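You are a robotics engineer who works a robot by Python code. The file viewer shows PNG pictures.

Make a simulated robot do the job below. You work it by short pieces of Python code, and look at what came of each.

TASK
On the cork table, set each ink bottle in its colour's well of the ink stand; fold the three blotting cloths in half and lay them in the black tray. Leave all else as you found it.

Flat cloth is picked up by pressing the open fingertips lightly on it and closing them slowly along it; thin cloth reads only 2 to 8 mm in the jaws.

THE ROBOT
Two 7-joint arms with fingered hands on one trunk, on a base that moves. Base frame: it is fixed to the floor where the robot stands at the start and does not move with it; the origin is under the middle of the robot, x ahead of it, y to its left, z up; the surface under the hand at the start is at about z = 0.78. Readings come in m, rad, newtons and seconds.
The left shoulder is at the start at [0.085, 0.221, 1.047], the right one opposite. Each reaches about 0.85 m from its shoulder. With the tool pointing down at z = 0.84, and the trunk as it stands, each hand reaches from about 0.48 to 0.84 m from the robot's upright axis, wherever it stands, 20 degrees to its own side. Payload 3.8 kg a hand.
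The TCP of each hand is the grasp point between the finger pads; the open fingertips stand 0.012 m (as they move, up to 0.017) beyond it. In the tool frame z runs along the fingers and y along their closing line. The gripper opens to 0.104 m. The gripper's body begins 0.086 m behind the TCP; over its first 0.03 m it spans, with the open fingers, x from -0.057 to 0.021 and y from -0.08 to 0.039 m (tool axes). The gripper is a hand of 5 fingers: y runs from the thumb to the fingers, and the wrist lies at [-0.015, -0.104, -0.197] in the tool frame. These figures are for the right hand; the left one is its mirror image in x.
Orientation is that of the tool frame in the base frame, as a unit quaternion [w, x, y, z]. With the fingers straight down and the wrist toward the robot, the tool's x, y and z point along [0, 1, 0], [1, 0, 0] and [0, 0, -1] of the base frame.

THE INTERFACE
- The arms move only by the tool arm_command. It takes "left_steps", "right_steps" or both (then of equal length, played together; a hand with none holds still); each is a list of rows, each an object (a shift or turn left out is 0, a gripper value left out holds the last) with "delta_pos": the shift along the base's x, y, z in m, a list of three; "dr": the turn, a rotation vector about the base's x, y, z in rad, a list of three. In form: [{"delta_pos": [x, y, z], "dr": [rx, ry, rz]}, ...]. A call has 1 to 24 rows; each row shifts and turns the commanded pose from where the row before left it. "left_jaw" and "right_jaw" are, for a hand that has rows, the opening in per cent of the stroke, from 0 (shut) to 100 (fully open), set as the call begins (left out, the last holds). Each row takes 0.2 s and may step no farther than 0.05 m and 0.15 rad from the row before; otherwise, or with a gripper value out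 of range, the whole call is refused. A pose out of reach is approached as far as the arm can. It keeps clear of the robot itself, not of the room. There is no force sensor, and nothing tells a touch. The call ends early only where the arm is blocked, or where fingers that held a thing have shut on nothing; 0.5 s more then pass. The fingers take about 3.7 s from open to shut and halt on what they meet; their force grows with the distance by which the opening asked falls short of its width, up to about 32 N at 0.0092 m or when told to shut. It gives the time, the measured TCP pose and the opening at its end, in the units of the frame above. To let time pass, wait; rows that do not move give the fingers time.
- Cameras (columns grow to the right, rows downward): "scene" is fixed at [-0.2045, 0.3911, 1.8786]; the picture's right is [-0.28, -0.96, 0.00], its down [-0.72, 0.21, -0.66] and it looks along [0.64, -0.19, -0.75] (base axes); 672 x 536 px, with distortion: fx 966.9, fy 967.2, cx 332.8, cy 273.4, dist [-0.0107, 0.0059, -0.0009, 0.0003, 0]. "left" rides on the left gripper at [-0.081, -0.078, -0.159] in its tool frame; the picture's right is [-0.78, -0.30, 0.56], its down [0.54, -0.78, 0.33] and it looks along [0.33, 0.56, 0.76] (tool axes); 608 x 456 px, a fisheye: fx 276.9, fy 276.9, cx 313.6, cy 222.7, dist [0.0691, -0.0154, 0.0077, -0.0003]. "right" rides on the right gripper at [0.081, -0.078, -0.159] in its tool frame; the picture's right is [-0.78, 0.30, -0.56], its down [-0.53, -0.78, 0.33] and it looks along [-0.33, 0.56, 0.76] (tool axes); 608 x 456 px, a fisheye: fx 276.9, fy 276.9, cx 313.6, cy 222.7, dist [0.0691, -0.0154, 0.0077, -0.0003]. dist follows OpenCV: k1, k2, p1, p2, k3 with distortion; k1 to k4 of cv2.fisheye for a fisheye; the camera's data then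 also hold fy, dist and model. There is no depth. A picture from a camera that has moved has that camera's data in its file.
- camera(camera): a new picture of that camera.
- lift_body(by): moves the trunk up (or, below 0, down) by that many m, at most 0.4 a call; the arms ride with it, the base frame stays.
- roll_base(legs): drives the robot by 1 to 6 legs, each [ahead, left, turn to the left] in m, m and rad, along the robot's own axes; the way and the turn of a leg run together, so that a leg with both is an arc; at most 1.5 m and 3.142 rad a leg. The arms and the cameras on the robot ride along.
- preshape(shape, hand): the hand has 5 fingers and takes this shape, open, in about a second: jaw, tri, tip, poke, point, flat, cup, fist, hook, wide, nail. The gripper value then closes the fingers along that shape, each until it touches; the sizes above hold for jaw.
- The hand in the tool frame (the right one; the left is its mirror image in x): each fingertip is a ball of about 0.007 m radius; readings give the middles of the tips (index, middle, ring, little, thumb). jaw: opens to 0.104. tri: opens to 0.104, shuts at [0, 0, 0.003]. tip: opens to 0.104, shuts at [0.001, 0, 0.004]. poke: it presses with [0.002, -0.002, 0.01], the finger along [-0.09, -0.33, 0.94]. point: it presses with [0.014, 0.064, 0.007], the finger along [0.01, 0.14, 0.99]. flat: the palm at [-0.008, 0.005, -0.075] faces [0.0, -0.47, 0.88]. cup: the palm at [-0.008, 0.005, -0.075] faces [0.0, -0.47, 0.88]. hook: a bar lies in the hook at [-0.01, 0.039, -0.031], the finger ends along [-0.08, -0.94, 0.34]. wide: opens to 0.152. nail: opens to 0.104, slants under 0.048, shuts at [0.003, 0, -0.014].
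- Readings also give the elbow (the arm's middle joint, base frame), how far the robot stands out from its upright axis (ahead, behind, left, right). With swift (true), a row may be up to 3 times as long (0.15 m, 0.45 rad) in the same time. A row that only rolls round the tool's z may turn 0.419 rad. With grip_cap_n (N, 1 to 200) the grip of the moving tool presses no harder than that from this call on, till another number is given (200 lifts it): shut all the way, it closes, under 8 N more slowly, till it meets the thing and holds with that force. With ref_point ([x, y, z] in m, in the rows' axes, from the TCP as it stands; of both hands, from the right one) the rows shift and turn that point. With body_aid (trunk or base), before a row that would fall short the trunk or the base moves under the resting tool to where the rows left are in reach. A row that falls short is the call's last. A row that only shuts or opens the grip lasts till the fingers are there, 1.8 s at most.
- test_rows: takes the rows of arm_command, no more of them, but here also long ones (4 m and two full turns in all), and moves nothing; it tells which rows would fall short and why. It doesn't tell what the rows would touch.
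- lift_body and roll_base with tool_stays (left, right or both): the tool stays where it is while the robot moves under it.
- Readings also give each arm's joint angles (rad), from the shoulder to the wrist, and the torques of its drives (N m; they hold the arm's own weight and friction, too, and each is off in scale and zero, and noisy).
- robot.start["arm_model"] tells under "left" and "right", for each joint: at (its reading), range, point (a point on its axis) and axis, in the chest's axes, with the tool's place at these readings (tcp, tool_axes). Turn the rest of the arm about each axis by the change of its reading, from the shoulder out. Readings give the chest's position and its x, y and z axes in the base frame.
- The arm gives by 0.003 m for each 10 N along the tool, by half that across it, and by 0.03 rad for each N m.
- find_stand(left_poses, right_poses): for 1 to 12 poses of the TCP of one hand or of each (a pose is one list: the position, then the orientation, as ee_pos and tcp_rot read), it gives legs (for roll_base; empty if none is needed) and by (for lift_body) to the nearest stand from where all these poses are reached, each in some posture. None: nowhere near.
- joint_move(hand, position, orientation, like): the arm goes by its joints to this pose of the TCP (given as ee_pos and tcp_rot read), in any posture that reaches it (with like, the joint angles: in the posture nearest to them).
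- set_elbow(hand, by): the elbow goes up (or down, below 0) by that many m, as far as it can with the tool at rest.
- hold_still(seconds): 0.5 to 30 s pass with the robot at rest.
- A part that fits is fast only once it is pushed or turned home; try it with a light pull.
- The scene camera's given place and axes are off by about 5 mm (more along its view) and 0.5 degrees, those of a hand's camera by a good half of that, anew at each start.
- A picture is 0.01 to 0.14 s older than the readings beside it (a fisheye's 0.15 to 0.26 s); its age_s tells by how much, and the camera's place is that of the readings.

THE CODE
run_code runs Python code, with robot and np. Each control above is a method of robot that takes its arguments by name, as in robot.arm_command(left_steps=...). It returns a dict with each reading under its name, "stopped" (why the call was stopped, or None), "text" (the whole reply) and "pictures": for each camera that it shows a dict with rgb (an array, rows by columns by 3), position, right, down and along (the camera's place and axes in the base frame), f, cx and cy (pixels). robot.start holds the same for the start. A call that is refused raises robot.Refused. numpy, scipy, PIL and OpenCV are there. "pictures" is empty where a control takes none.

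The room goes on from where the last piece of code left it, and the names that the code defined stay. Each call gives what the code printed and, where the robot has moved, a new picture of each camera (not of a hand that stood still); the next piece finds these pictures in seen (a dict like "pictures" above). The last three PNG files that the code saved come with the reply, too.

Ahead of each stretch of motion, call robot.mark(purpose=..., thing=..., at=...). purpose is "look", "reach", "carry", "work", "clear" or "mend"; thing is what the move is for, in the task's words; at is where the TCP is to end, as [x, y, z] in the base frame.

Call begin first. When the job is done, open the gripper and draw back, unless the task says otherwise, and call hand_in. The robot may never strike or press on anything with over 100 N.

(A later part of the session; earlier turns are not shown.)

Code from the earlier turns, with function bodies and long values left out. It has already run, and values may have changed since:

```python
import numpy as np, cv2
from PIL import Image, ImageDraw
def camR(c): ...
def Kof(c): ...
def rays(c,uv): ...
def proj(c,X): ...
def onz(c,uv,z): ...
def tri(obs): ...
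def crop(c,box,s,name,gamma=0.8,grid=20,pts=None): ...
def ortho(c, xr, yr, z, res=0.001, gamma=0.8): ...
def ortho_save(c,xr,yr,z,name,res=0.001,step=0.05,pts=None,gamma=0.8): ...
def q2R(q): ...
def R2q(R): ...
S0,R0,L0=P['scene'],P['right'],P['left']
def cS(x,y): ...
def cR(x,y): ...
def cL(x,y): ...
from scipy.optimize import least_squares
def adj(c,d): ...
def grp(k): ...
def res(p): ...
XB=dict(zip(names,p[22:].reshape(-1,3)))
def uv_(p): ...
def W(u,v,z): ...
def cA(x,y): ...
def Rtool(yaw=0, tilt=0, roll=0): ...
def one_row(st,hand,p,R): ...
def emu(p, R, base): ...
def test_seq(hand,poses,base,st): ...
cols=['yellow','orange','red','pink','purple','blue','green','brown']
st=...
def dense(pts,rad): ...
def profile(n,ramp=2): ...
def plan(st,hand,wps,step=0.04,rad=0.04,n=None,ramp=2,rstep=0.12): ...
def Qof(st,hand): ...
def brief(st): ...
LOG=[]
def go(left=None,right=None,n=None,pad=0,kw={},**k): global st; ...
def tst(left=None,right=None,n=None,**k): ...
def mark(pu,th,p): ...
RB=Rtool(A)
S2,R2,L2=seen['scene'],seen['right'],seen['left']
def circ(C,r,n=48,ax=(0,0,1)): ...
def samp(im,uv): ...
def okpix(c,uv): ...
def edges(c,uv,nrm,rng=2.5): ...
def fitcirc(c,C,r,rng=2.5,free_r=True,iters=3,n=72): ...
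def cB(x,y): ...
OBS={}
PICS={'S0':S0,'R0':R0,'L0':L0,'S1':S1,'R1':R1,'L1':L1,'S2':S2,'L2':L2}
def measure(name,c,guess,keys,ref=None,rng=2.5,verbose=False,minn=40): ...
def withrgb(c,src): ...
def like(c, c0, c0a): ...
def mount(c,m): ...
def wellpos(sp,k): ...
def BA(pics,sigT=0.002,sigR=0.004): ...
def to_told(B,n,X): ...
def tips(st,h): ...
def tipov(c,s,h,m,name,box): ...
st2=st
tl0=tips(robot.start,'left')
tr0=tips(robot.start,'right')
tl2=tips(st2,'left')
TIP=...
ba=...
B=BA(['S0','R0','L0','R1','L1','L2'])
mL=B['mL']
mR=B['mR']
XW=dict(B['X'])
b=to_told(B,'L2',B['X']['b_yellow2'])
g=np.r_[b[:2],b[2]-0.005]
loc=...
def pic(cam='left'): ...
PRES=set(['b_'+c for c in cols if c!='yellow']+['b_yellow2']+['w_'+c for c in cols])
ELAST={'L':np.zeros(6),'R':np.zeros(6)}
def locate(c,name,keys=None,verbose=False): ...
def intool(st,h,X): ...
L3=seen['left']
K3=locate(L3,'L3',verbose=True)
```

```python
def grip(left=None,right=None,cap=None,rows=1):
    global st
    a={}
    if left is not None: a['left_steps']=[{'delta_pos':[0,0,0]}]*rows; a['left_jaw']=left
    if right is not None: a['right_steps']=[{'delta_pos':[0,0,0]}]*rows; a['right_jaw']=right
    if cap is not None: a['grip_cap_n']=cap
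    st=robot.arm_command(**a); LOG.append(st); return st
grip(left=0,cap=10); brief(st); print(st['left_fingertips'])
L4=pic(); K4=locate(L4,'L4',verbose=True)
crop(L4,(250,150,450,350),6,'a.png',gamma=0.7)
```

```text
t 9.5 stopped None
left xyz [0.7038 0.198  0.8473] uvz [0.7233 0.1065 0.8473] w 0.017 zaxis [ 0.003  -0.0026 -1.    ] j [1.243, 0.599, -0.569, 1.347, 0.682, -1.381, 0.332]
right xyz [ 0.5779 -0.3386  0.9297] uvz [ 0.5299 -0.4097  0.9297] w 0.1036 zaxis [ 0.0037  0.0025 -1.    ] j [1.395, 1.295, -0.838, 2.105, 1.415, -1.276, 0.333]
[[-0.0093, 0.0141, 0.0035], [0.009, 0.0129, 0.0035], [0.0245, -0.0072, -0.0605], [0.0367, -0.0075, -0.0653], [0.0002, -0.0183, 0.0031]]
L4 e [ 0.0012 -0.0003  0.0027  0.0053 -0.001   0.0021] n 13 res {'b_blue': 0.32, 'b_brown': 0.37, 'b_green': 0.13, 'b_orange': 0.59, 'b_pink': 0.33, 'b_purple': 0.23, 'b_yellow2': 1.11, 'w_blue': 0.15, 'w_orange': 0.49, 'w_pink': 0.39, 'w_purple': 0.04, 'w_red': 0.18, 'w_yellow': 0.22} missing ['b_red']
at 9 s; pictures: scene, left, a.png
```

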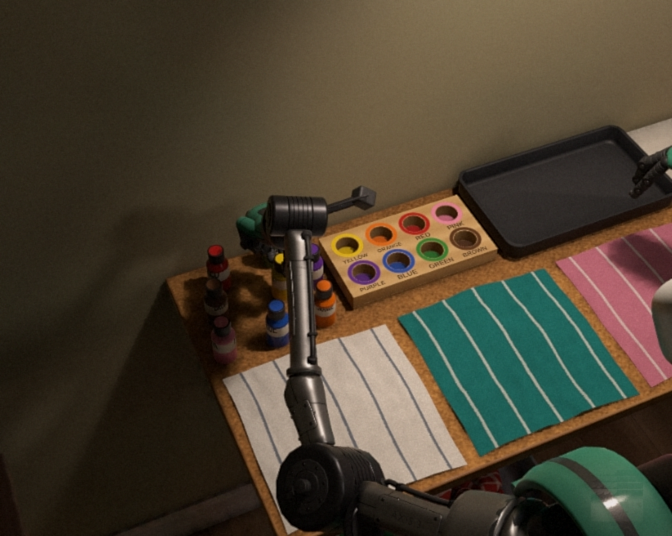

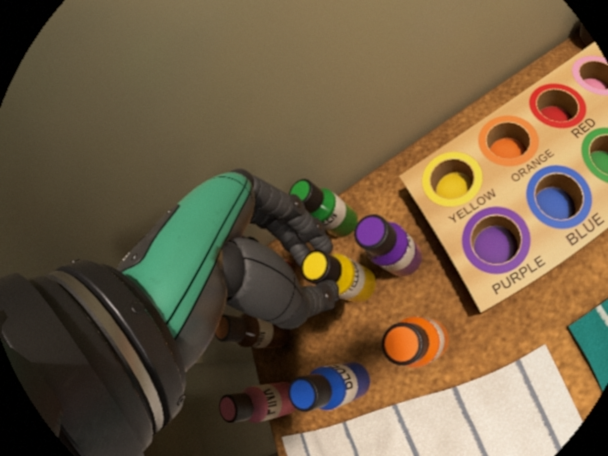

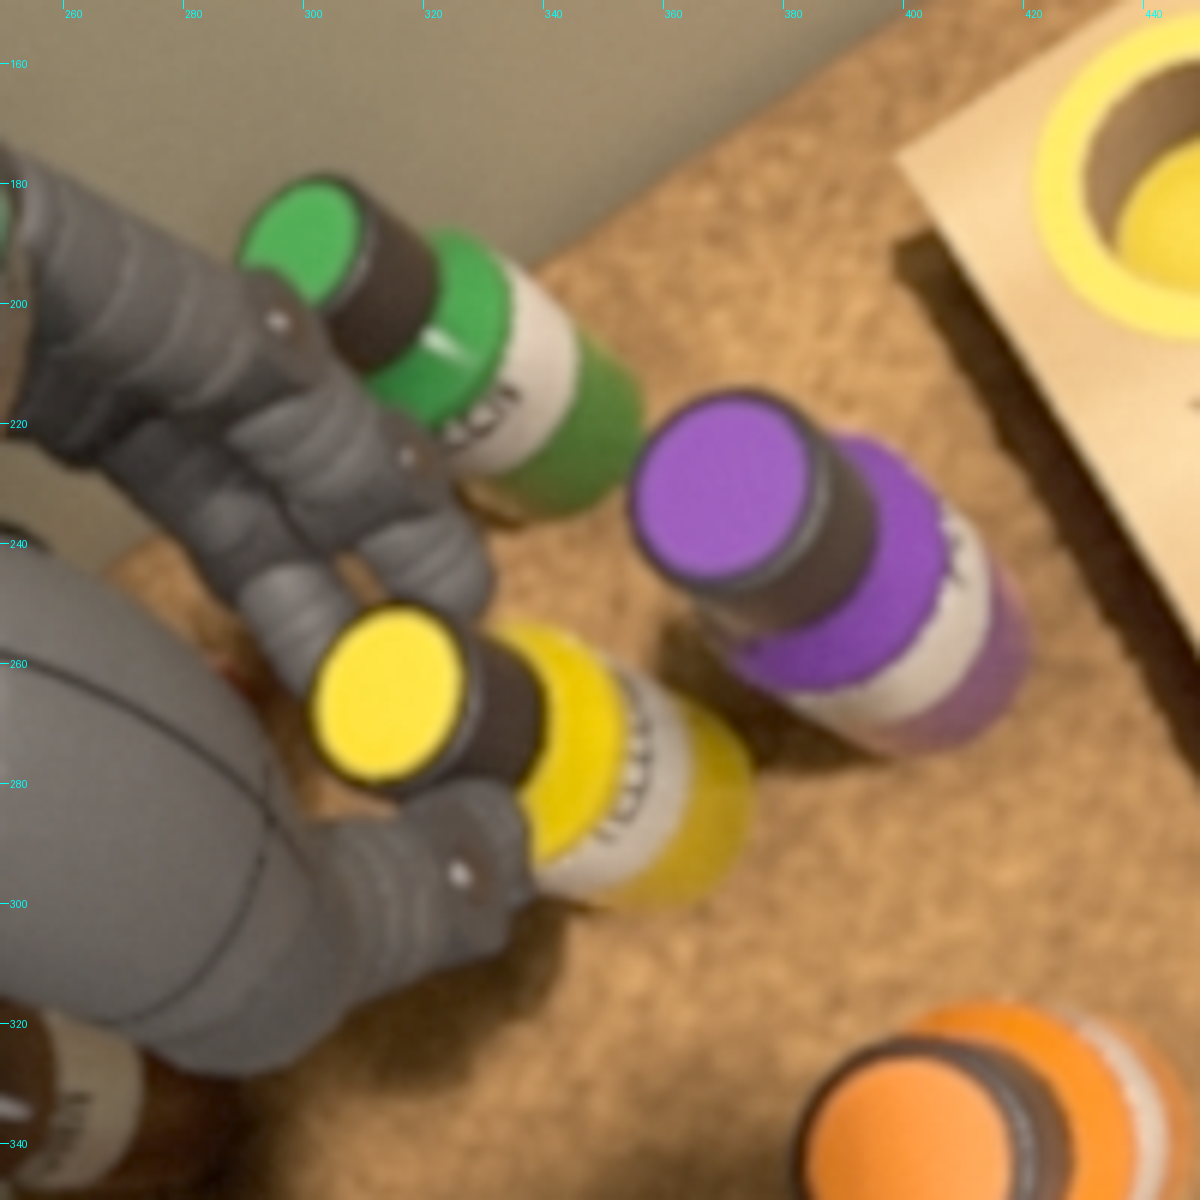

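```python
w=K4['told'](XW['w_yellow']); p=np.array(st['left_ee_pos']); h=np.r_[w[:2],w[2]+0.073+0.008]
path=[(np.r_[p[:2],0.958],RB),(np.r_[w[:2],0.958],RB),(h,RB)]
PRES.discard('b_yellow2')
mark('carry','yellow ink bottle',np.r_[w[:2],w[2]+0.073-0.022])
go(path,step=0.032,rad=[0.035,0.045],pad=1); brief(st)
L5=pic(); K5=locate(L5,'L5',verbose=True)
print('well in tool',intool(st,'left',K5['told'](XW['w_yellow'])))
crop(L5,(280,220,420,340),9,'a.png',gamma=0.8)
```

```text
t 12.8 stopped None
left xyz [0.745  0.0867 0.8873] uvz [ 0.75   -0.0092  0.8873] w 0.0152 zaxis [ 0.0026  0.003  -1.    ] j [1.426, 0.326, -0.667, 1.185, 0.552, -1.456, 0.438]
right xyz [ 0.5779 -0.3388  0.9296] uvz [ 0.5299 -0.4099  0.9296] w 0.1036 zaxis [ 0.0037  0.0025 -1.    ] j [1.395, 1.295, -0.838, 2.105, 1.415, -1.276, 0.333]
L5 e [ 0.0005 -0.0003  0.0016  0.0092 -0.0078  0.0014] n 13 res {'b_blue': 0.25, 'b_brown': 0.28, 'b_orange': 0.11, 'b_pink': 0.49, 'b_purple': 0.23, 'w_blue': 0.12, 'w_brown': 0.05, 'w_green': 0.09, 'w_orange': 0.49, 'w_pink': 0.22, 'w_purple': 0.07, 'w_red': 0.04, 'w_yellow': 0.35} missing ['b_green', 'b_red']
well in tool [-0.0012 -0.0012  0.0819]
at 13 s; pictures: scene, left, a.png
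```

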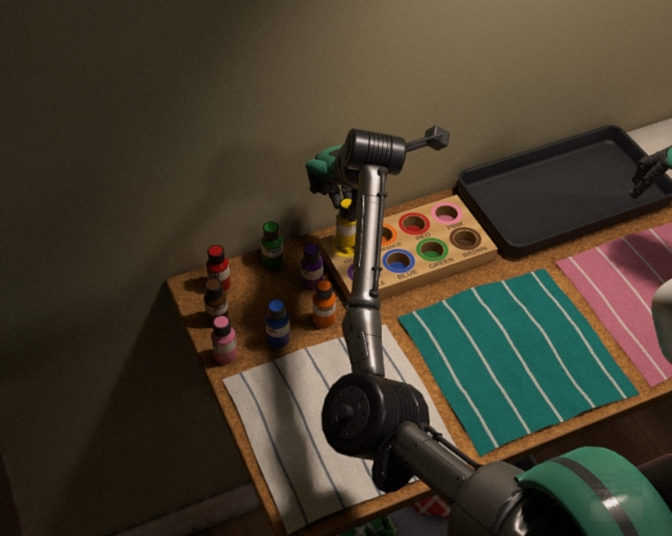

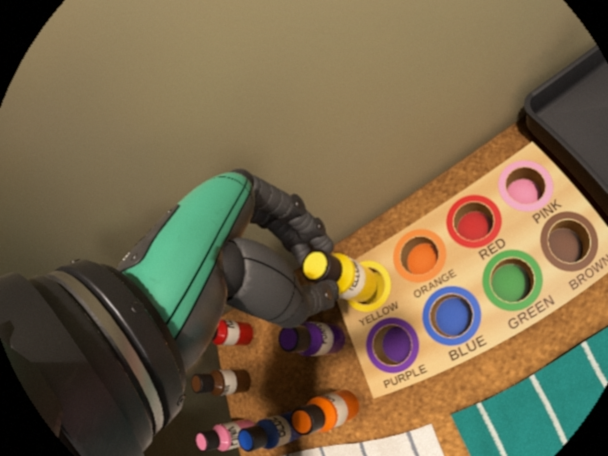

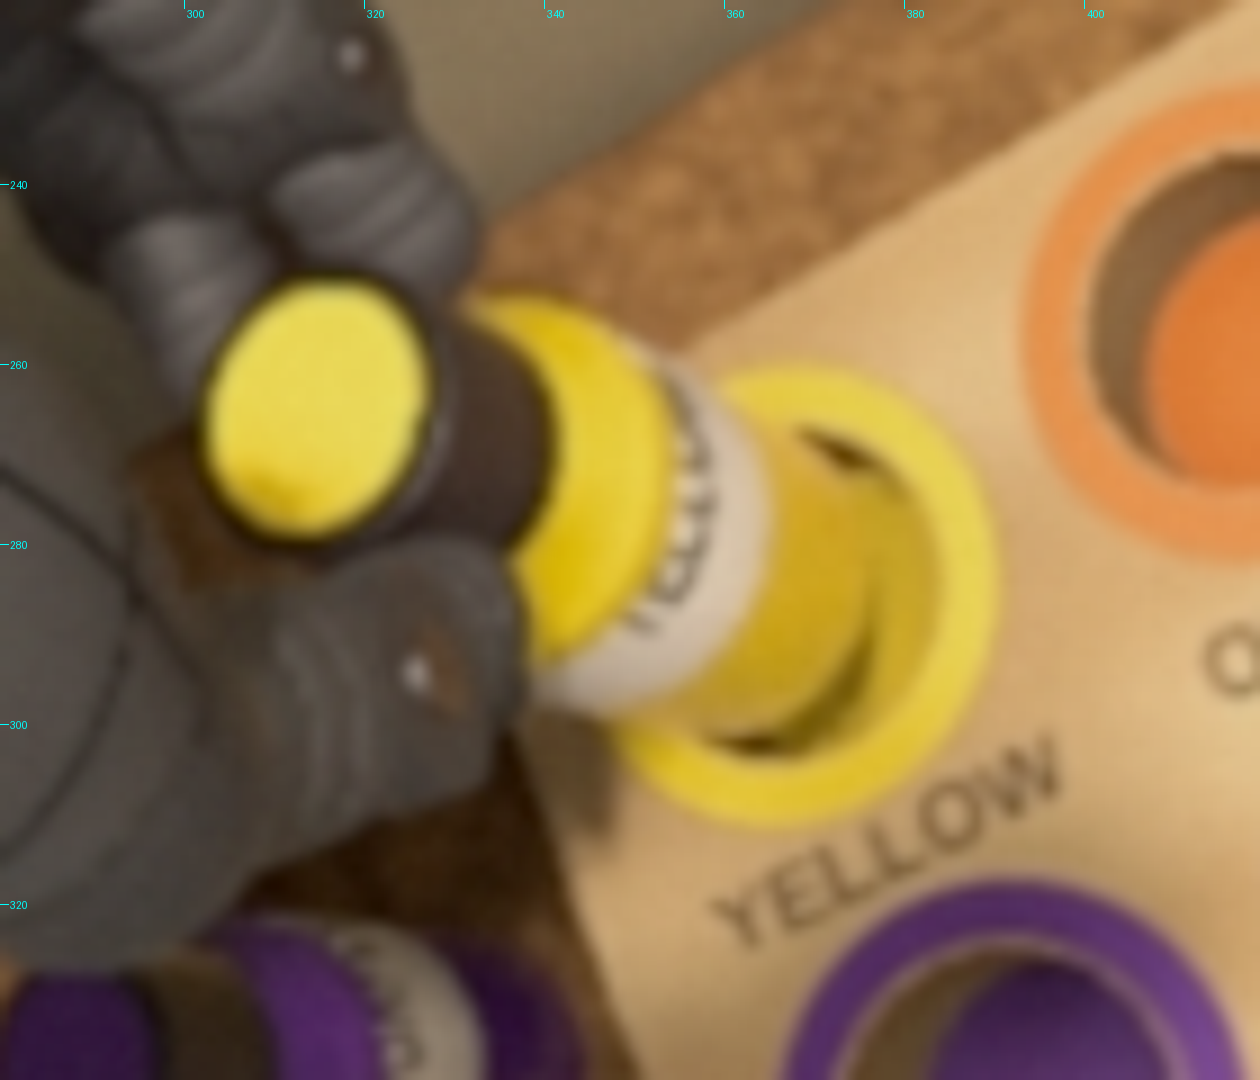

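```python
bf = r'''
def arc(c,top,ax,d,r,half,n):
    C=top+ax*d; e1=c['position']-C; e1-=ax*(e1@ax); e1/=np.linalg.norm(e1); e2=np.cross(ax,e1)
    t=np.radians(np.linspace(half[0],half[1],n)); return C+r*(np.cos(t)[:,None]*e1+np.sin(t)[:,None]*e2)
def arc_edges(c,top,ax,spec,rng):
    uv=proj(c,arc(c,top,ax,*spec)); tg=np.gradient(uv,axis=0); nr=np.stack([tg[:,1],-tg[:,0]],1); nr/=np.linalg.norm(nr,axis=1)[:,None]
    e,ok,g=edges(c,uv,nr,rng); return e,nr,ok
def fitbottle(c,top,specs,ax=(0,0,-1.),sz=0.0005,rngs=(3,2,1.5),name=None):
    top0=np.array(top,float); p=np.r_[top0,ax[0],ax[1]]
    un=lambda p:(p[:3],np.array([p[3],p[4],-1])/np.linalg.norm([p[3],p[4],-1]))
    for rng in rngs:
        E=[arc_edges(c,*un(p),s,rng) for s in specs]
        def res(p):
            r=[(((proj(c,arc(c,*un(p),*s))-e)*nr).sum(1)/0.3)[ok] for s,(e,nr,ok) in zip(specs,E)]
            return np.concatenate(r+[[(p[2]-top0[2])/sz]*4])
        s=least_squares(res,p,x_scale=[.001]*3+[.01]*2,loss='cauchy',f_scale=1.5); p=s.x
    t,a=un(p)
    if name:
        uv=proj(c,t+a*0.04)[0]; x,y=int(uv[0]),int(uv[1])
        crop(c,(max(x-55,0),max(y-45,0),x+65,y+55),9,name,pts=np.vstack([proj(c,arc(c,t,a,*s)) for s in specs]))
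    return t,a,float((np.abs(s.fun)<1.5).mean())
'''
open('bf.py','w').write(bf); exec(bf)
dn=np.array([0,0,-1.])
for K,k in((K3,'b_yellow2'),(K3,'b_purple'),(K3,'b_blue'),(K3,'b_green'),(K5,'b_purple'),(K5,'b_orange')):
    c=K['g']; top=fitcirc(c,XW[k],0.0094,rng=1.5)['C']; out=[]
    for d,r in((0.018,0.011),(0.033,0.0157),(0.052,0.0157),(0.076,0.0155)):
        for rng in(4,2):
            e,nr,ok=arc_edges(c,top,dn,(d,r,(-65,65),30),rng)
            s=least_squares(lambda p:(((proj(c,arc(c,top,dn,p[0],r,(-65,65),30))-e)*nr).sum(1))[ok],[d],x_scale=.001,loss='cauchy',f_scale=.4); d=s.x[0]
        out.append((round(d,4),int((np.abs(s.fun)<.4).sum())))
    print(k,out)
```

```text
b_yellow2 [(np.float64(0.0201), 28), (np.float64(0.0315), 24), (np.float64(0.052), 21), (np.float64(0.0762), 22)]
b_purple [(np.float64(0.0208), 27), (np.float64(0.0324), 17), (np.float64(0.0519), 23), (np.float64(0.0768), 23)]
b_blue [(np.float64(0.0198), 28), (np.float64(0.0319), 22), (np.float64(0.0515), 26), (np.float64(0.0759), 29)]
b_green [(np.float64(0.019), 21), (np.float64(0.0313), 17), (np.float64(0.0504), 28), (np.float64(0.0751), 15)]
b_purple [(np.float64(0.0209), 23), (np.float64(0.0333), 16), (np.float64(0.0526), 30), (np.float64(0.0773), 26)]
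b_orange [(np.float64(0.0193), 27), (np.float64(0.0313), 24), (np.float64(0.0509), 27), (np.float64(0.0752), 26)]
at 13 s; pictures: none, as the robot has not moved
```

```python
SPEC=[(0,0.0094,(-175,175),60),(0.020,0.011,(-30,70),14),(0.0318,0.0157,(-60,70),24),(0.0516,0.0157,(-70,70),30),(0.0762,0.0155,(-70,70),30)]
HB=0.0765
def held(K,st,col,ztool=-0.004,name='a.png'):
    c=K['g']; top=K['world'](np.array(st['left_ee_pos'])+Qof(st,'left')@np.array([0,0.001,ztool]))
    ax=camR(c)@camR(K['m']).T@Qof(st,'left')[:,2]
    t,a,q=fitbottle(c,top,SPEC,ax=ax,rngs=(4,3,2,1.5),name=name); foot=t+a*HB; w=XW['w_'+col]
    print('top in tool',intool(st,'left',K['told'](t)),'axis',a,'inl',round(q,2),'foot in tool',intool(st,'left',K['told'](foot)),'\nfoot-well',foot-w,'top-well',t-w)
    return t,a,foot
t,a,foot=held(K5,st,'yellow')
```

```text
top in tool [-0.0021 -0.0006 -0.0076] axis [-0.0083  0.0343 -0.9994] inl 0.88 foot in tool [-0.0002 -0.0018  0.0688] 
foot-well [-0.0009  0.0008  0.0131] top-well [-0.0003 -0.0019  0.0895]
at 13 s; pictures: a.png
```

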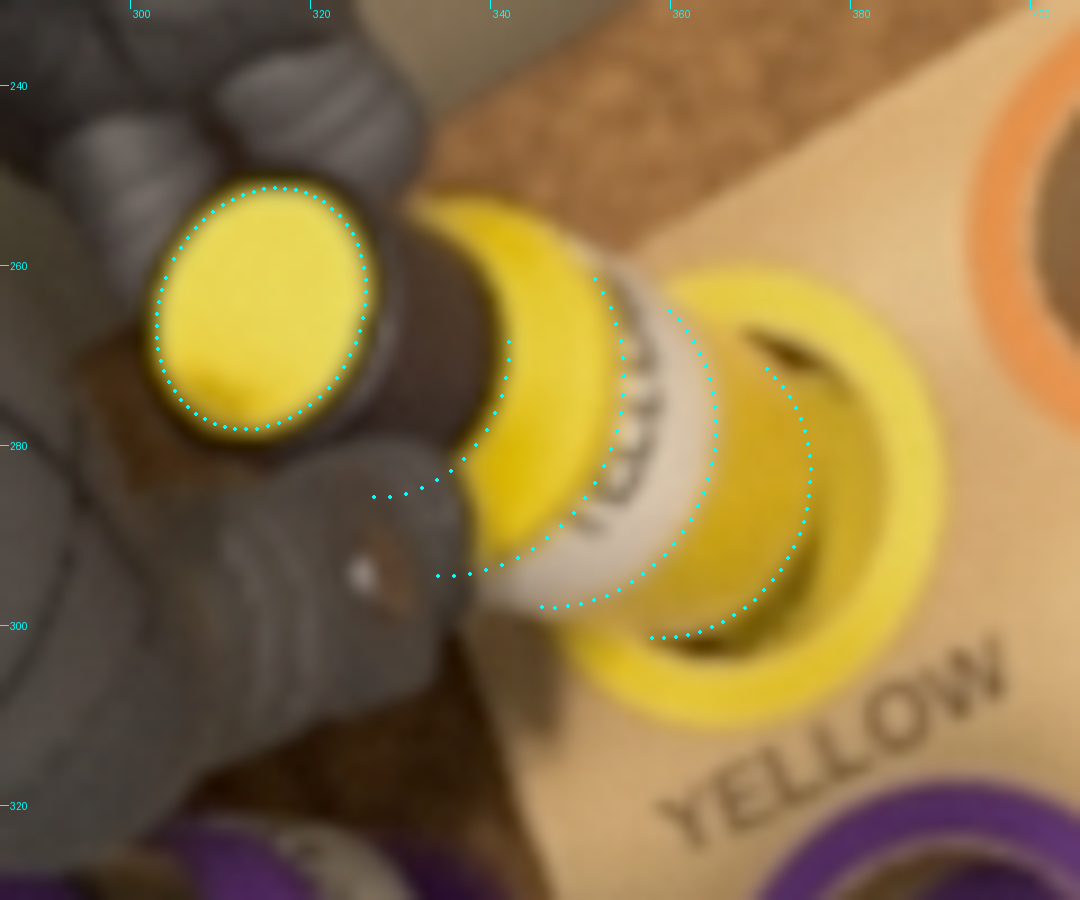

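```python
bf=bf.replace("p=np.r_[top0,ax[0],ax[1]]","p=np.r_[top0[:2],ax[0],ax[1]]").replace("un=lambda p:(p[:3],np.array([p[3],p[4],-1])/np.linalg.norm([p[3],p[4],-1]))","un=lambda p:(np.r_[p[:2],top0[2]],np.array([p[2],p[3],-1])/np.linalg.norm([p[2],p[3],-1]))").replace("np.concatenate(r+[[(p[2]-top0[2])/sz]*4])","np.concatenate(r)").replace("[.001]*3+[.01]*2","[.001]*2+[.01]*2")
exec(bf)
SPEC=[(0,0.0097,(-175,175),60),(0.020,0.011,(-70,25),14),(0.0318,0.0157,(-70,55),24),(0.0516,0.0157,(-70,70),30),(0.0762,0.0155,(-70,70),30)]
t,a,q=fitbottle(K3['g'],XW['b_yellow2'],SPEC); print('standing, before grip',t-XW['b_yellow2'],a,q)
t,a,foot=held(K5,st,'yellow')
```

```text
standing, before grip [ 0.0002 -0.0003  0.    ] [ 0.0042 -0.0059 -1.    ] 0.8903225806451613
top in tool [-0.0003  0.0012 -0.004 ] axis [-0.0183  0.0183 -0.9997] inl 0.94 foot in tool [ 0.0005 -0.0009  0.0725] 
foot-well [-0.      0.0016  0.0094] top-well [0.0014 0.0002 0.0859]
at 13 s; pictures: a.png
```

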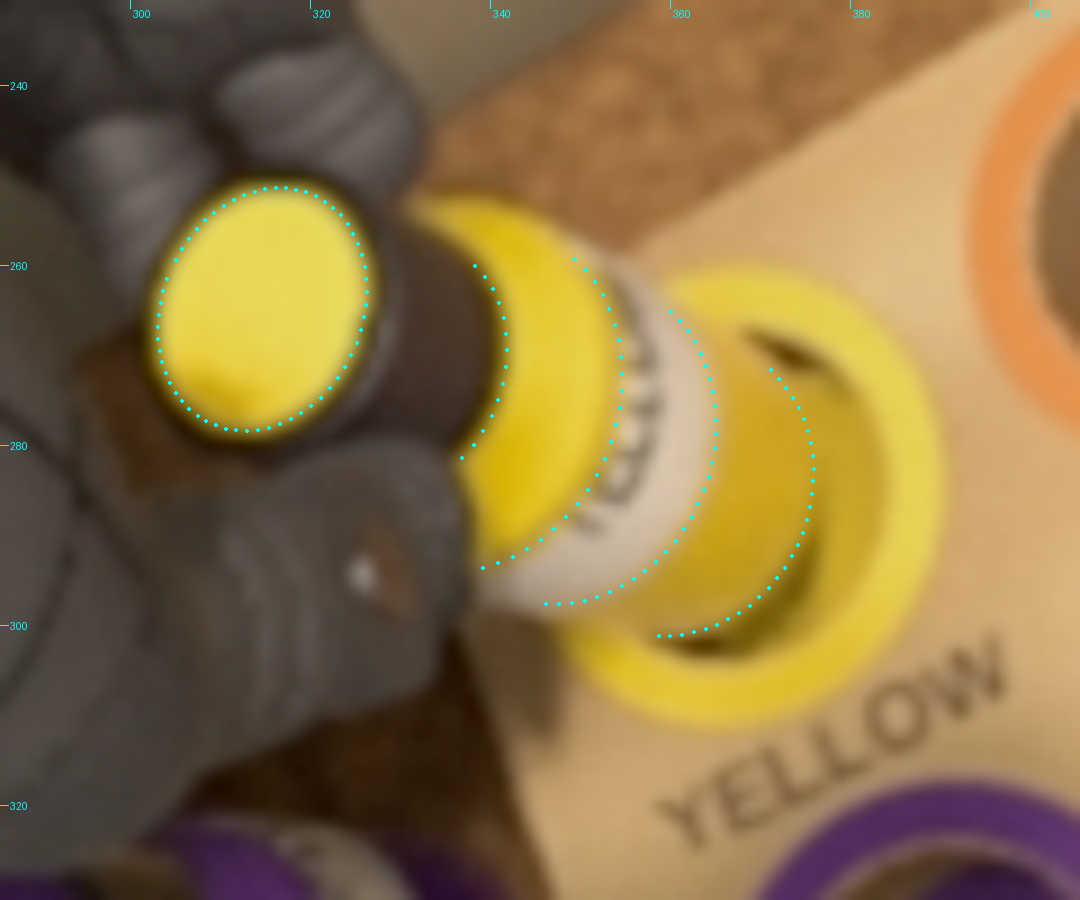

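```python
def insert(off,depth=0.021):
    global st
    D=off[2]+depth; f=np.array([0.08,0.17,0.23,0.24,0.19,0.09]); l=[0.7,0.3,0,0,0,0]
    rows=[{'delta_pos':[float(-off[0]*a),float(-off[1]*a),float(-D*b)]} for a,b in zip(l,f)]
    st=robot.arm_command(left_steps=rows); LOG.append(st)
off=foot-XW['w_yellow']; insert(off*[1,.9,1]); brief(st)
L6=pic(); K6=locate(L6,'L6'); t,a,foot=held(K6,st,'yellow')
```

```text
t 14.4 stopped None
left xyz [0.745  0.0851 0.857 ] uvz [ 0.7498 -0.0108  0.857 ] w 0.0155 zaxis [ 0.0026  0.003  -1.    ] j [1.379, 0.342, -0.698, 1.192, 0.55, -1.4, 0.463]
right xyz [ 0.578  -0.3387  0.9295] uvz [ 0.53   -0.4098  0.9295] w 0.1036 zaxis [ 0.0037  0.0025 -1.    ] j [1.395, 1.295, -0.838, 2.105, 1.414, -1.274, 0.333]
L6 e [ 0.0001  0.0005  0.0038  0.0079 -0.006   0.0003] n 11 res {'b_pink': 0.75} missing ['b_brown', 'b_green', 'b_purple', 'b_red']
top in tool [-0.0003  0.0011 -0.004 ] axis [-0.0143  0.0065 -0.9999] inl 0.89 foot in tool [-0.0004 -0.0006  0.0725] 
foot-well [-0.0004 -0.0005 -0.0189] top-well [ 0.0007 -0.001   0.0575]
at 14 s; pictures: scene, left, a.png
```

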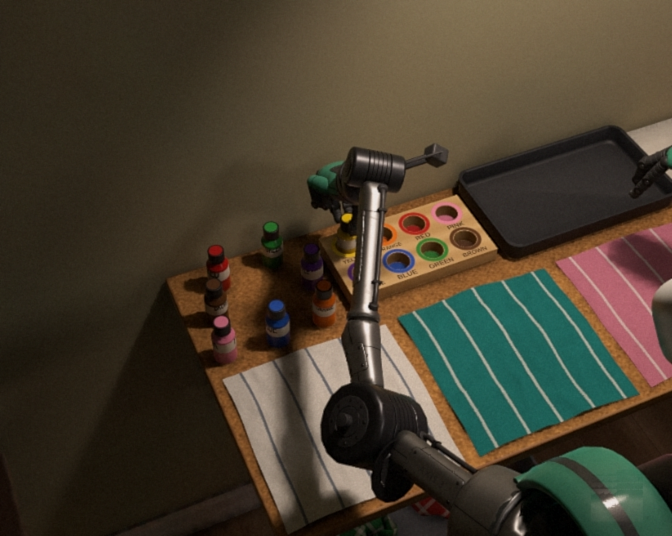

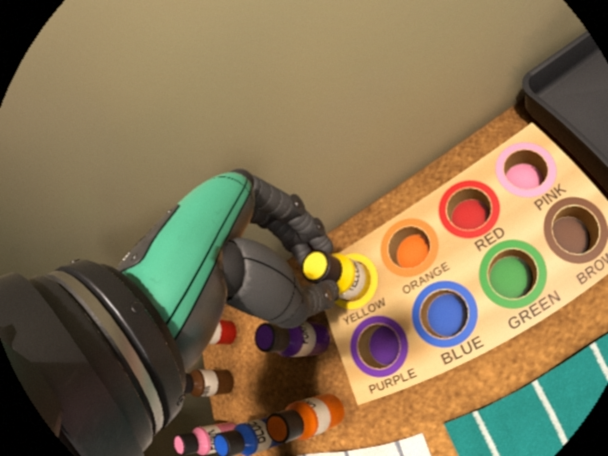

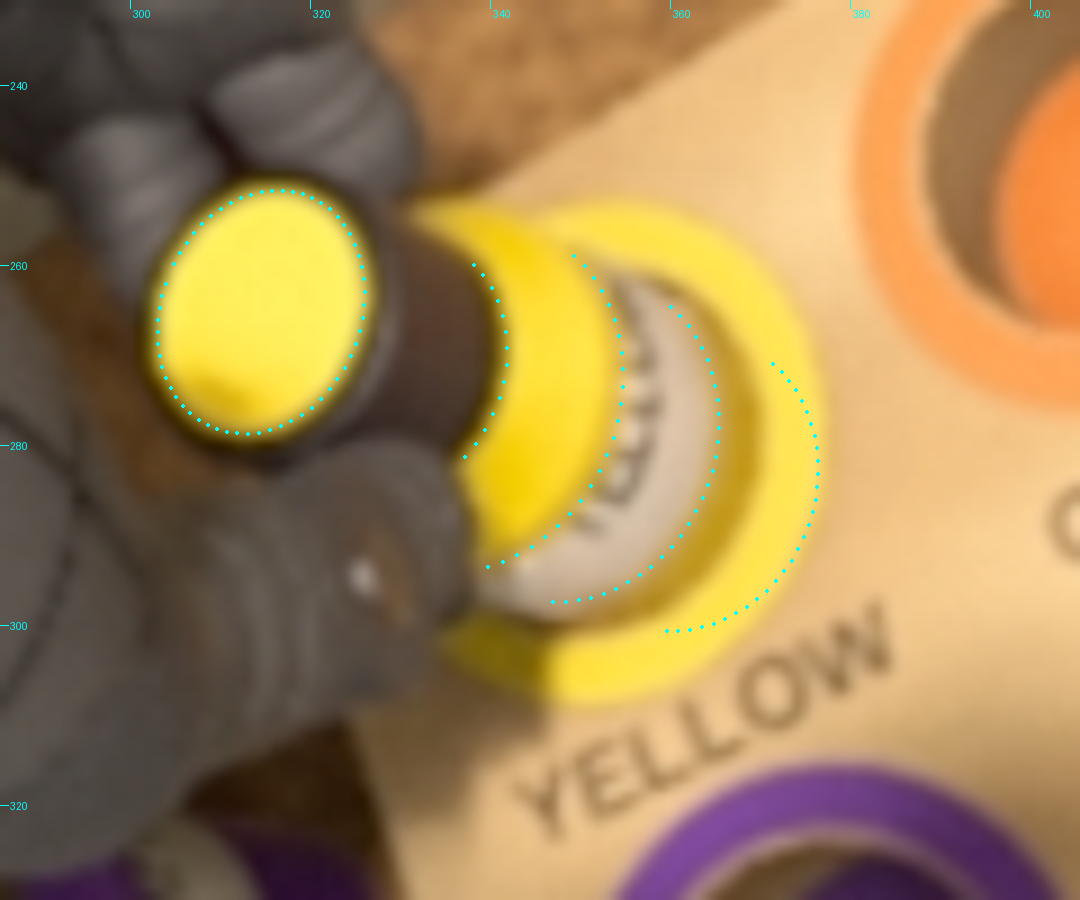

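```python
r=robot.camera(camera='left'); print(r['text'][:600])
brief(st)
for n in('L4','L5','L6'): OBS[n].pop('b_yellow2',None)
for k in B['X']:
    if k[:2]!='w_': XB[k]=B['X'][k]
B=BA(['S0','R0','L0','R1','L1','L2','L3','L5','L6'])
for k in('cost','m','dS','mL','mR','sp','zc','zt','hp','e'): print(k,B[k])
for k in B['X']:
    if k[1]=='_': print(k,B['X'][k],B['X'][k]-XW[k])
```

```text
taken
t 14.4 stopped None
left xyz [0.745  0.0851 0.857 ] uvz [ 0.7498 -0.0108  0.857 ] w 0.0155 zaxis [ 0.0026  0.003  -1.    ] j [1.379, 0.342, -0.698, 1.192, 0.55, -1.4, 0.463]
right xyz [ 0.578  -0.3387  0.9295] uvz [ 0.53   -0.4098  0.9295] w 0.1036 zaxis [ 0.0037  0.0025 -1.    ] j [1.395, 1.295, -0.838, 2.105, 1.414, -1.274, 0.333]
cost 71.18500916175591
m 202
dS [-0.0093  0.0032 -0.0031 -0.001  -0.0019 -0.003 ]
mL [ 0.0003  0.0035 -0.0032  0.0003 -0.002   0.001 ]
mR [-0.0018 -0.0019  0.0041 -0.0034 -0.0009 -0.0038]
sp [ 0.7272 -0.0015  0.8065  0.1296  0.0601  0.057 ]
zc 0.8530738521619498
zt 0.7760274768212806
hp ['R0', 'L0', 'R1', 'L1', 'L2', 'L3', 'L5', 'L6']
e [[-0.0014  0.0003 -0.0027 -0.0002  0.0033 -0.0001]
 [-0.0008 -0.0015 -0.0005 -0.0041 -0.0005 -0.0021]
 [-0.0002  0.0004 -0.0024 -0.0012  0.005   0.0007]
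 [ 0.0006 -0.0003  0.0004 -0.0061  0.0015 -0.0024]
 [ 0.0007  0.0004  0.0009  0.0018 -0.0003  0.0024]
 [ 0.0011 -0.0006  0.0016  0.0035 -0.0016  0.0011]
 [ 0.0007 -0.0005  0.0004  0.0068 -0.0041  0.0013]
 [ 0.0003  0.0012  0.0025  0.0015 -0.0018 -0.0011]]
b_blue [0.623  0.2273 0.8532] [-0.0005 -0.0003 -0.0018]
b_brown [0.6858 0.3027 0.8531] [-0.0006 -0.0003 -0.0018]
b_green [0.7714 0.198  0.853 ] [-0.0004 -0.0004 -0.0018]
b_orange [0.6397 0.1544 0.853 ] [-0.0005 -0.0003 -0.0017]
b_pink [0.6164 0.306  0.853 ] [-0.0005 -0.0002 -0.0018]
b_purple [0.7115 0.1526 0.8532] [-0.0004 -0.0003 -0.0018]
b_red [0.7481 0.2863 0.8531] [-0.0004 -0.0003 -0.0018]
b_yellow [0.6919 0.2426 0.853 ] [-0.0005 -0.0003 -0.0018]
b_yellow2 [0.7047 0.1985 0.8531] [-0.0005 -0.0003 -0.0018]
w_yellow [0.746  0.0871 0.8065] [-0.0005 -0.0005 -0.0019]
w_orange [0.7533 0.0306 0.8065] [-0.0005 -0.0005 -0.0019]
w_red [ 0.7607 -0.0259  0.8065] [-0.0005 -0.0006 -0.0019]
w_pink [ 0.7681 -0.0825  0.8065] [-0.0005 -0.0007 -0.0019]
w_purple [0.6864 0.0794 0.8065] [-0.0005 -0.0005 -0.0019]
w_blue [0.6938 0.0228 0.8065] [-0.0005 -0.0005 -0.0019]
w_green [ 0.7012 -0.0337  0.8065] [-0.0005 -0.0006 -0.0019]
w_brown [ 0.7085 -0.0902  0.8065] [-0.0005 -0.0007 -0.0019]
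at 14 s; pictures: none, as the robot has not moved
```

```python
mL=B['mL']; mR=B['mR']; dS=B['dS']; XW=dict(B['X']); SP=B['sp']; ZT=B['zt']
ELAST['L']=B['e'][-1].copy()
EB=np.array([-0.001,0.0003,-0.0014])   # told minus world near the bottles
EW=np.array([-0.0015,-0.0008,-0.0012]) # told minus world near the wells
def release_and_hover(prev,col,R=None,jaw=38,zc=0.905):
    R=RB if R is None else R
    p=np.array(st['left_ee_pos']); b=XW['b_'+col]+EB
    mark('clear',prev+' ink bottle',p+[0,0,0.04]); grip(left=jaw)
    mark('reach',col+' ink bottle',b-[0,0,0.005])
    go([(np.r_[p[:2],zc],None),(np.r_[b[:2],zc],R),(np.r_[b[:2],b[2]+0.028],R)],step=0.038,rad=[0.03,0.025],pad=1); brief(st)
def findcap(K,col,name='a.png'):
    k='b_'+col; f=fitcirc(K['g'],XW[k],0.0095,rng=3,free_r=False)
    print(col,'cap shift',f['C']-XW[k],'n',f['n']); return f
def seated(K,col):
    w=XW['w_'+col]; f=fitcirc(K['g'],w+[0,0,0.055],0.0095,rng=4,free_r=False)
    print(col,'in well: cap off',f['C']-w,f['n']); return f
release_and_hover('yellow','orange')
L7=pic(); K7=locate(L7,'L7'); f=findcap(K7,'orange'); seated(K7,'yellow');
```

```text
t 18.1 stopped None
left xyz [0.6384 0.1553 0.8795] uvz [0.653  0.0725 0.8795] w 0.0377 zaxis [-0.0002  0.0028 -1.    ] j [1.133, 0.674, -0.51, 1.719, 0.689, -1.581, 0.49]
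right xyz [ 0.5779 -0.3388  0.9297] uvz [ 0.5299 -0.4099  0.9297] w 0.1036 zaxis [ 0.0037  0.0025 -1.    ] j [1.395, 1.295, -0.838, 2.105, 1.414, -1.274, 0.333]
L7 e [ 0.     -0.0008  0.0014 -0.0001 -0.0028 -0.0017] n 12 res {} missing ['b_blue', 'b_brown', 'b_red']
orange cap shift [0. 0. 0.] n 71
yellow in well: cap off [ 0.0006 -0.0003  0.055 ] 72
at 18 s; pictures: scene, left
```

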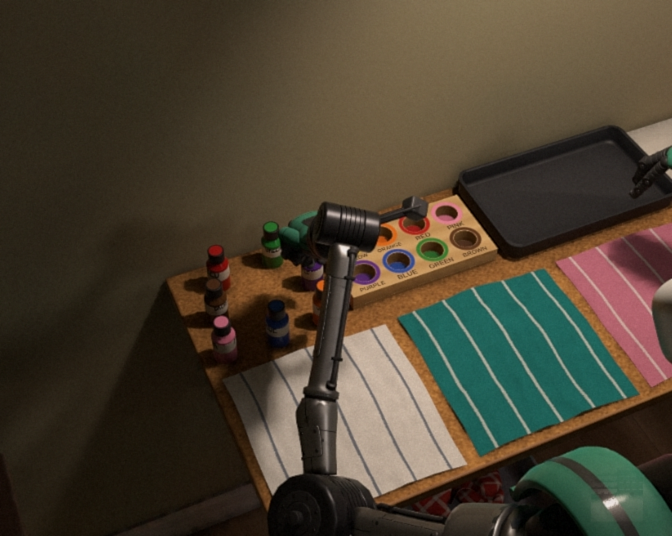

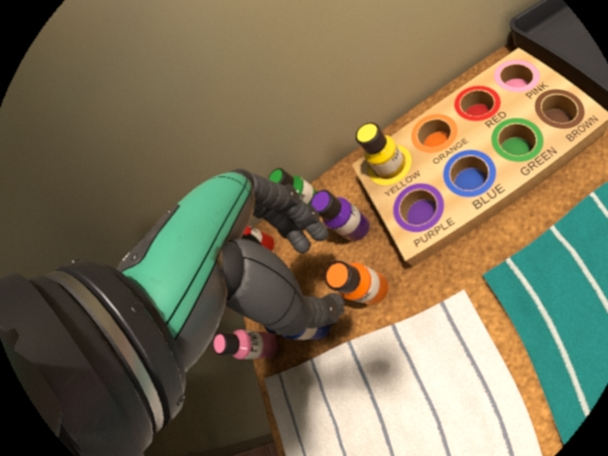

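```python
cnt=[8]
def nm(): cnt[0]+=1; return f'L{cnt[0]}'
def pick(K,col,f,R=None,offs=(0.0002,0.001)):
    global ZTOOL
    R=RB if R is None else R
    b=K['told'](f['C']); g=b+R@np.array([-offs[0],-offs[1],0.0045]); p=np.array(st['left_ee_pos'])
    assert np.linalg.norm(g[:2]-p[:2])<0.005 and f['n']>50
    go([(np.r_[g[:2],p[2]-0.008],R),(g,R)],step=0.012,rad=0.006)
    Kp=locate(pic(),nm()); ct=intool(st,'left',Kp['told'](XW['b_'+col])); print('cap in tool',ct); ZTOOL=ct[2]
    assert abs(ct[0])<0.003 and abs(ct[1])<0.004
    grip(left=0,cap=10); print('width',st['left_grip_width'],st['left_fingertips'])
    assert 0.012<st['left_grip_width']<0.024
    PRES.discard('b_'+col)
def carry(col,R=None,zc=0.957,pre=None):
    R=RB if R is None else R
    p=np.array(st['left_ee_pos']); w=XW['w_'+col]+EW; h=np.r_[w[:2],w[2]+HB+ZTOOL+0.008]
    mark('carry',col+' ink bottle',h-[0,0,0.03])
    go([(np.r_[p[:2],zc],None),(np.r_[w[:2],zc],R),(h,R)],step=0.038,rad=[0.035,0.035],pad=1); brief(st)
    K=locate(pic(),nm()); t,a,foot=held(K,st,col,ZTOOL); return foot-XW['w_'+col],a
pick(K7,'orange',f)
off,a=carry('orange')
```

```text
L9 e [ 0.0013 -0.0002  0.0015 -0.0012  0.0017 -0.0011] n 11 res {'w_yellow': 0.52} missing ['b_blue', 'b_brown', 'b_pink', 'b_red']
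cap in tool [ 0.0004  0.0001 -0.0054]
width 0.0185 [[-0.0085, 0.0141, 0.0036], [0.0087, 0.0152, 0.0027], [0.0253, -0.0068, -0.0608], [0.0358, -0.0076, -0.067], [0.0, -0.0182, 0.0024]]
t 23.7 stopped None
left xyz [0.7517 0.0299 0.885 ] uvz [ 0.7494 -0.0664  0.885 ] w 0.017 zaxis [-0.0002  0.0028 -1.    ] j [1.473, 0.23, -0.754, 1.129, 0.532, -1.449, 0.532]
right xyz [ 0.578  -0.3388  0.9297] uvz [ 0.53   -0.4099  0.9297] w 0.1036 zaxis [ 0.0037  0.0025 -1.    ] j [1.395, 1.295, -0.838, 2.105, 1.415, -1.276, 0.333]
L10 e [ 0.0007  0.0011  0.0028  0.0038 -0.0006  0.001 ] n 9 res {'w_orange': 0.65} missing ['b_brown', 'b_green', 'b_purple', 'b_red', 'w_yellow']
top in tool [ 0.0007  0.002  -0.0054] axis [-0.0282  0.0264 -0.9993] inl 0.93 foot in tool [ 0.0025 -0.      0.0711] 
foot-well [-0.0013  0.004   0.0106] top-well [0.0009 0.002  0.0871]
at 24 s; pictures: scene, left, a.png
```

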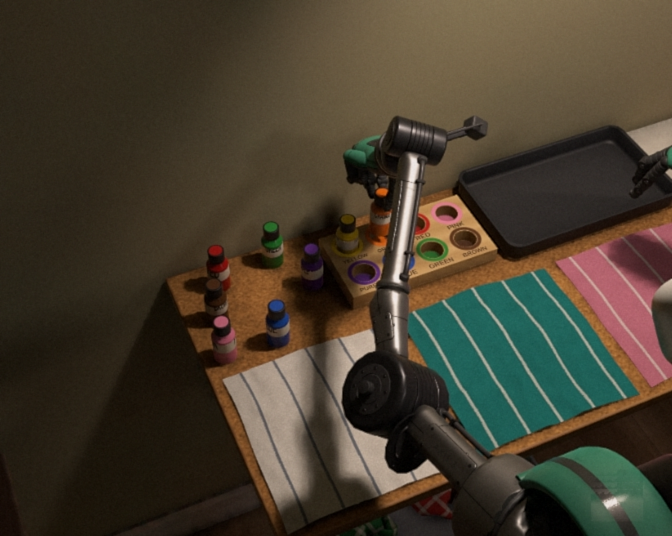

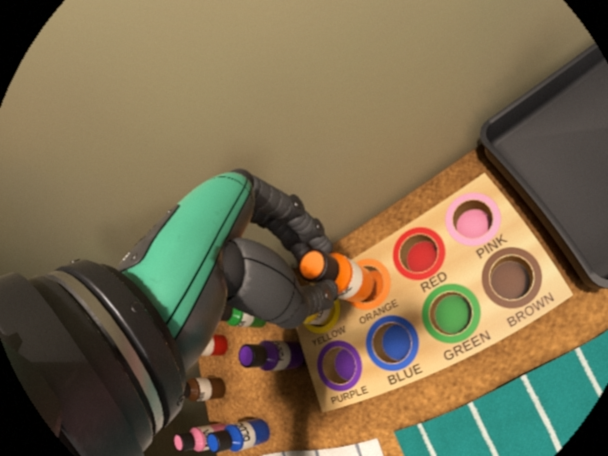

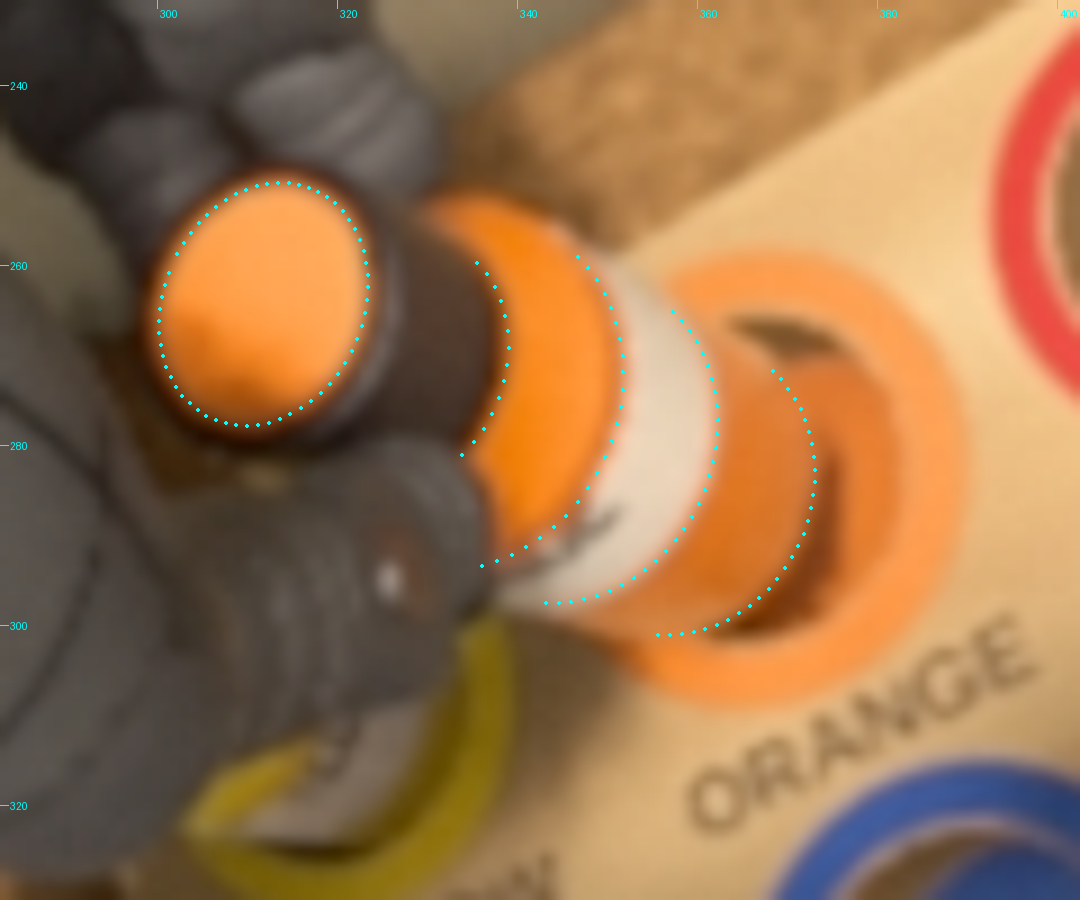

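```python
def put(col,off,a):
    o=off-np.r_[a[:2],0]*0.008
    insert(o,depth=0.0225)
    K=locate(pic(),nm()); t,a,foot=held(K,st,col,ZTOOL); brief(st)
    return foot-XW['w_'+col],a
off,a=put('orange',off,a)
```

```text
L11 e [ 0.0003  0.0006  0.0017  0.0051 -0.0059  0.    ] n 8 res {'w_orange': 0.71} missing ['b_blue', 'b_brown', 'b_green', 'b_pink', 'b_red', 'w_yellow']
top in tool [ 0.0007  0.0015 -0.0054] axis [-0.0076  0.0259 -0.9996] inl 0.89 foot in tool [0.0022 0.0007 0.0711] 
foot-well [ 0.0012  0.     -0.0224] top-well [ 0.0018 -0.0019  0.0541]
t 25.5 stopped None
left xyz [0.7525 0.0264 0.8526] uvz [ 0.7497 -0.07    0.8526] w 0.0155 zaxis [-0.0002  0.0028 -1.    ] j [1.417, 0.229, -0.768, 1.127, 0.506, -1.396, 0.548]
right xyz [ 0.5777 -0.3387  0.9298] uvz [ 0.5297 -0.4097  0.9298] w 0.1036 zaxis [ 0.0037  0.0025 -1.    ] j [1.395, 1.295, -0.838, 2.105, 1.414, -1.276, 0.333]
at 25 s; pictures: scene, left, a.png
```

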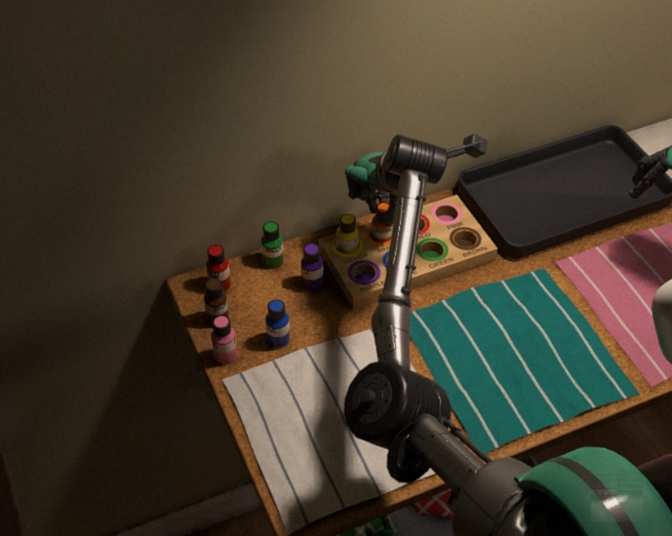

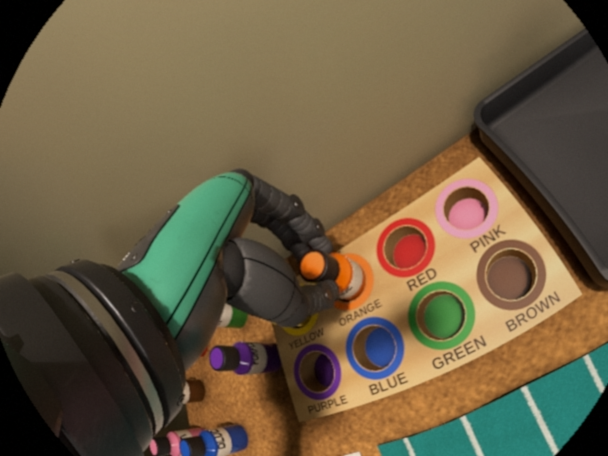

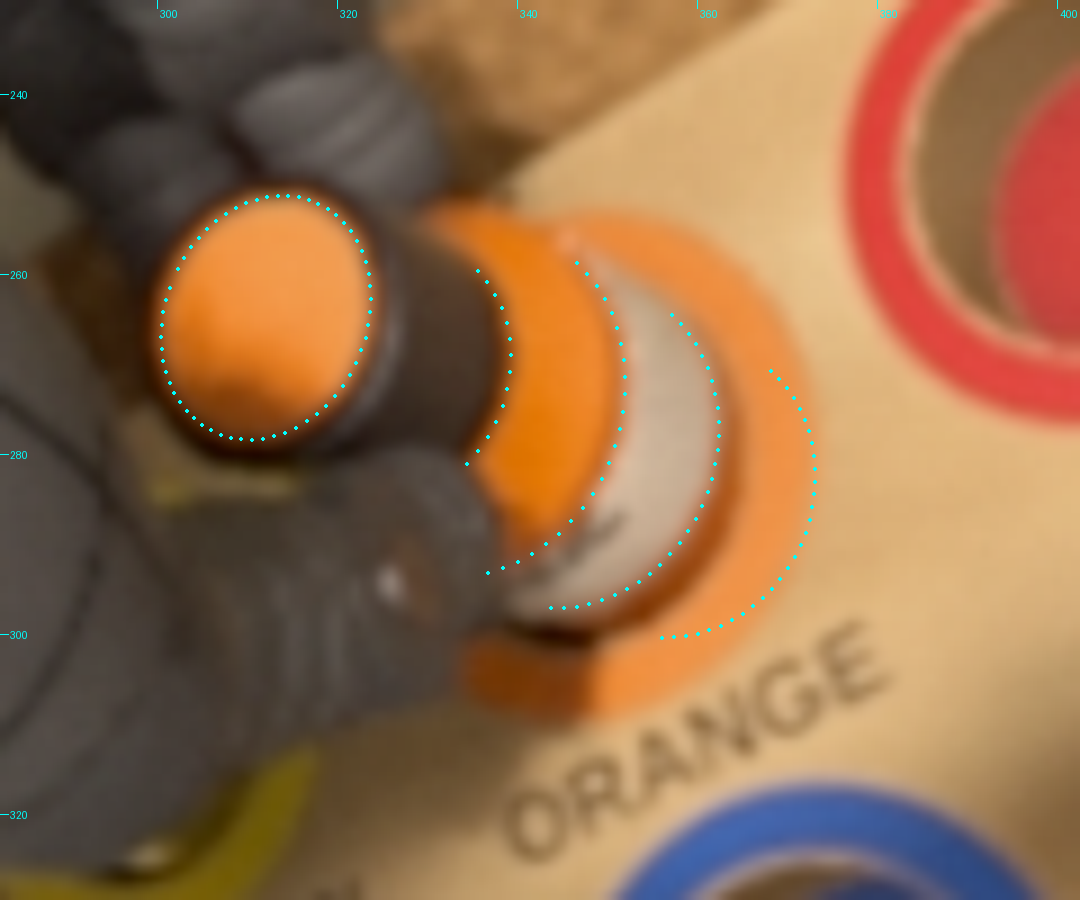

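```python
S11=seen['scene']; st11=st
release_and_hover('orange','pink')
K=locate(pic(),nm()); f=findcap(K,'pink'); seated(K,'orange')
def onplane_tool(c,s,h,uv,x):
    Q=Qof(s,h); o=(c['position']-np.array(s[h+'_ee_pos']))@Q; d=rays(c,uv)@Q
    return o+d*((x-o[0])/d[:,0])[:,None]
def planeview(c,s,h,x,name,yr=(-0.09,0.10),zr=(-0.14,0.03),res=0.00025,gamma=0.5):
    ys=np.arange(*yr,res); zs=np.arange(*zr,res); Zz,Yy=np.meshgrid(zs,ys,indexing='ij')
    Pn=np.array(s[h+'_ee_pos'])+np.stack([np.full(Yy.size,x),Yy.ravel(),Zz.ravel()],1)@Qof(s,h).T
    uv=proj(c,Pn).astype(np.float32).reshape(len(zs),len(ys),2)
    a=(255*(cv2.remap(c['rgb'],uv[...,0],uv[...,1],cv2.INTER_CUBIC)/255.)**gamma).astype(np.uint8)
    I=Image.fromarray(a); D=ImageDraw.Draw(I,'RGBA')
    for y in np.arange(-0.08,0.1,0.01): q=(y-yr[0])/res; D.line([q,0,q,I.height],fill=(0,255,255,50)); D.text((q+1,1),f'{y*1000:.0f}',fill=(0,255,255))
    for z in np.arange(-0.13,0.03,0.01): q=(z-zr[0])/res; D.line([0,q,I.width,q],fill=(0,255,255,50)); D.text((1,q),f'{z*1000:.0f}',fill=(0,255,255))
    for t in s[h+'_fingertips']: q=(t[1]-yr[0])/res; r=(t[2]-zr[0])/res; D.ellipse([q-3,r-3,q+3,r+3],fill=(255,0,0))
    I.save(name)
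planeview(K['m'],st,'left',-0.009,'a.png'); planeview(K['m'],st,'left',0.009,'b.png')
crop(S11,(330,120,430,240),9,'c.png',gamma=0.5)
```

```text
t 30.0 stopped None
left xyz [0.6149 0.3061 0.8792] uvz [0.649  0.225  0.8792] w 0.0389 zaxis [ 0.007   0.0019 -1.    ] j [1.035, 0.925, -0.332, 1.573, 0.916, -1.424, 0.206]
right xyz [ 0.5779 -0.3388  0.9296] uvz [ 0.5299 -0.4099  0.9296] w 0.1036 zaxis [ 0.0037  0.0025 -1.    ] j [1.395, 1.295, -0.838, 2.105, 1.414, -1.276, 0.333]
L12 e [ 0.0013 -0.0005  0.005  -0.0013  0.002   0.0031] n 9 res {} missing ['w_orange', 'w_yellow']
pink cap shift [-0.0002 -0.      0.    ] n 58
orange in well: cap off [ 0.0007 -0.      0.055 ] 71
at 30 s; pictures: scene, left, a.png, b.png, c.png
```

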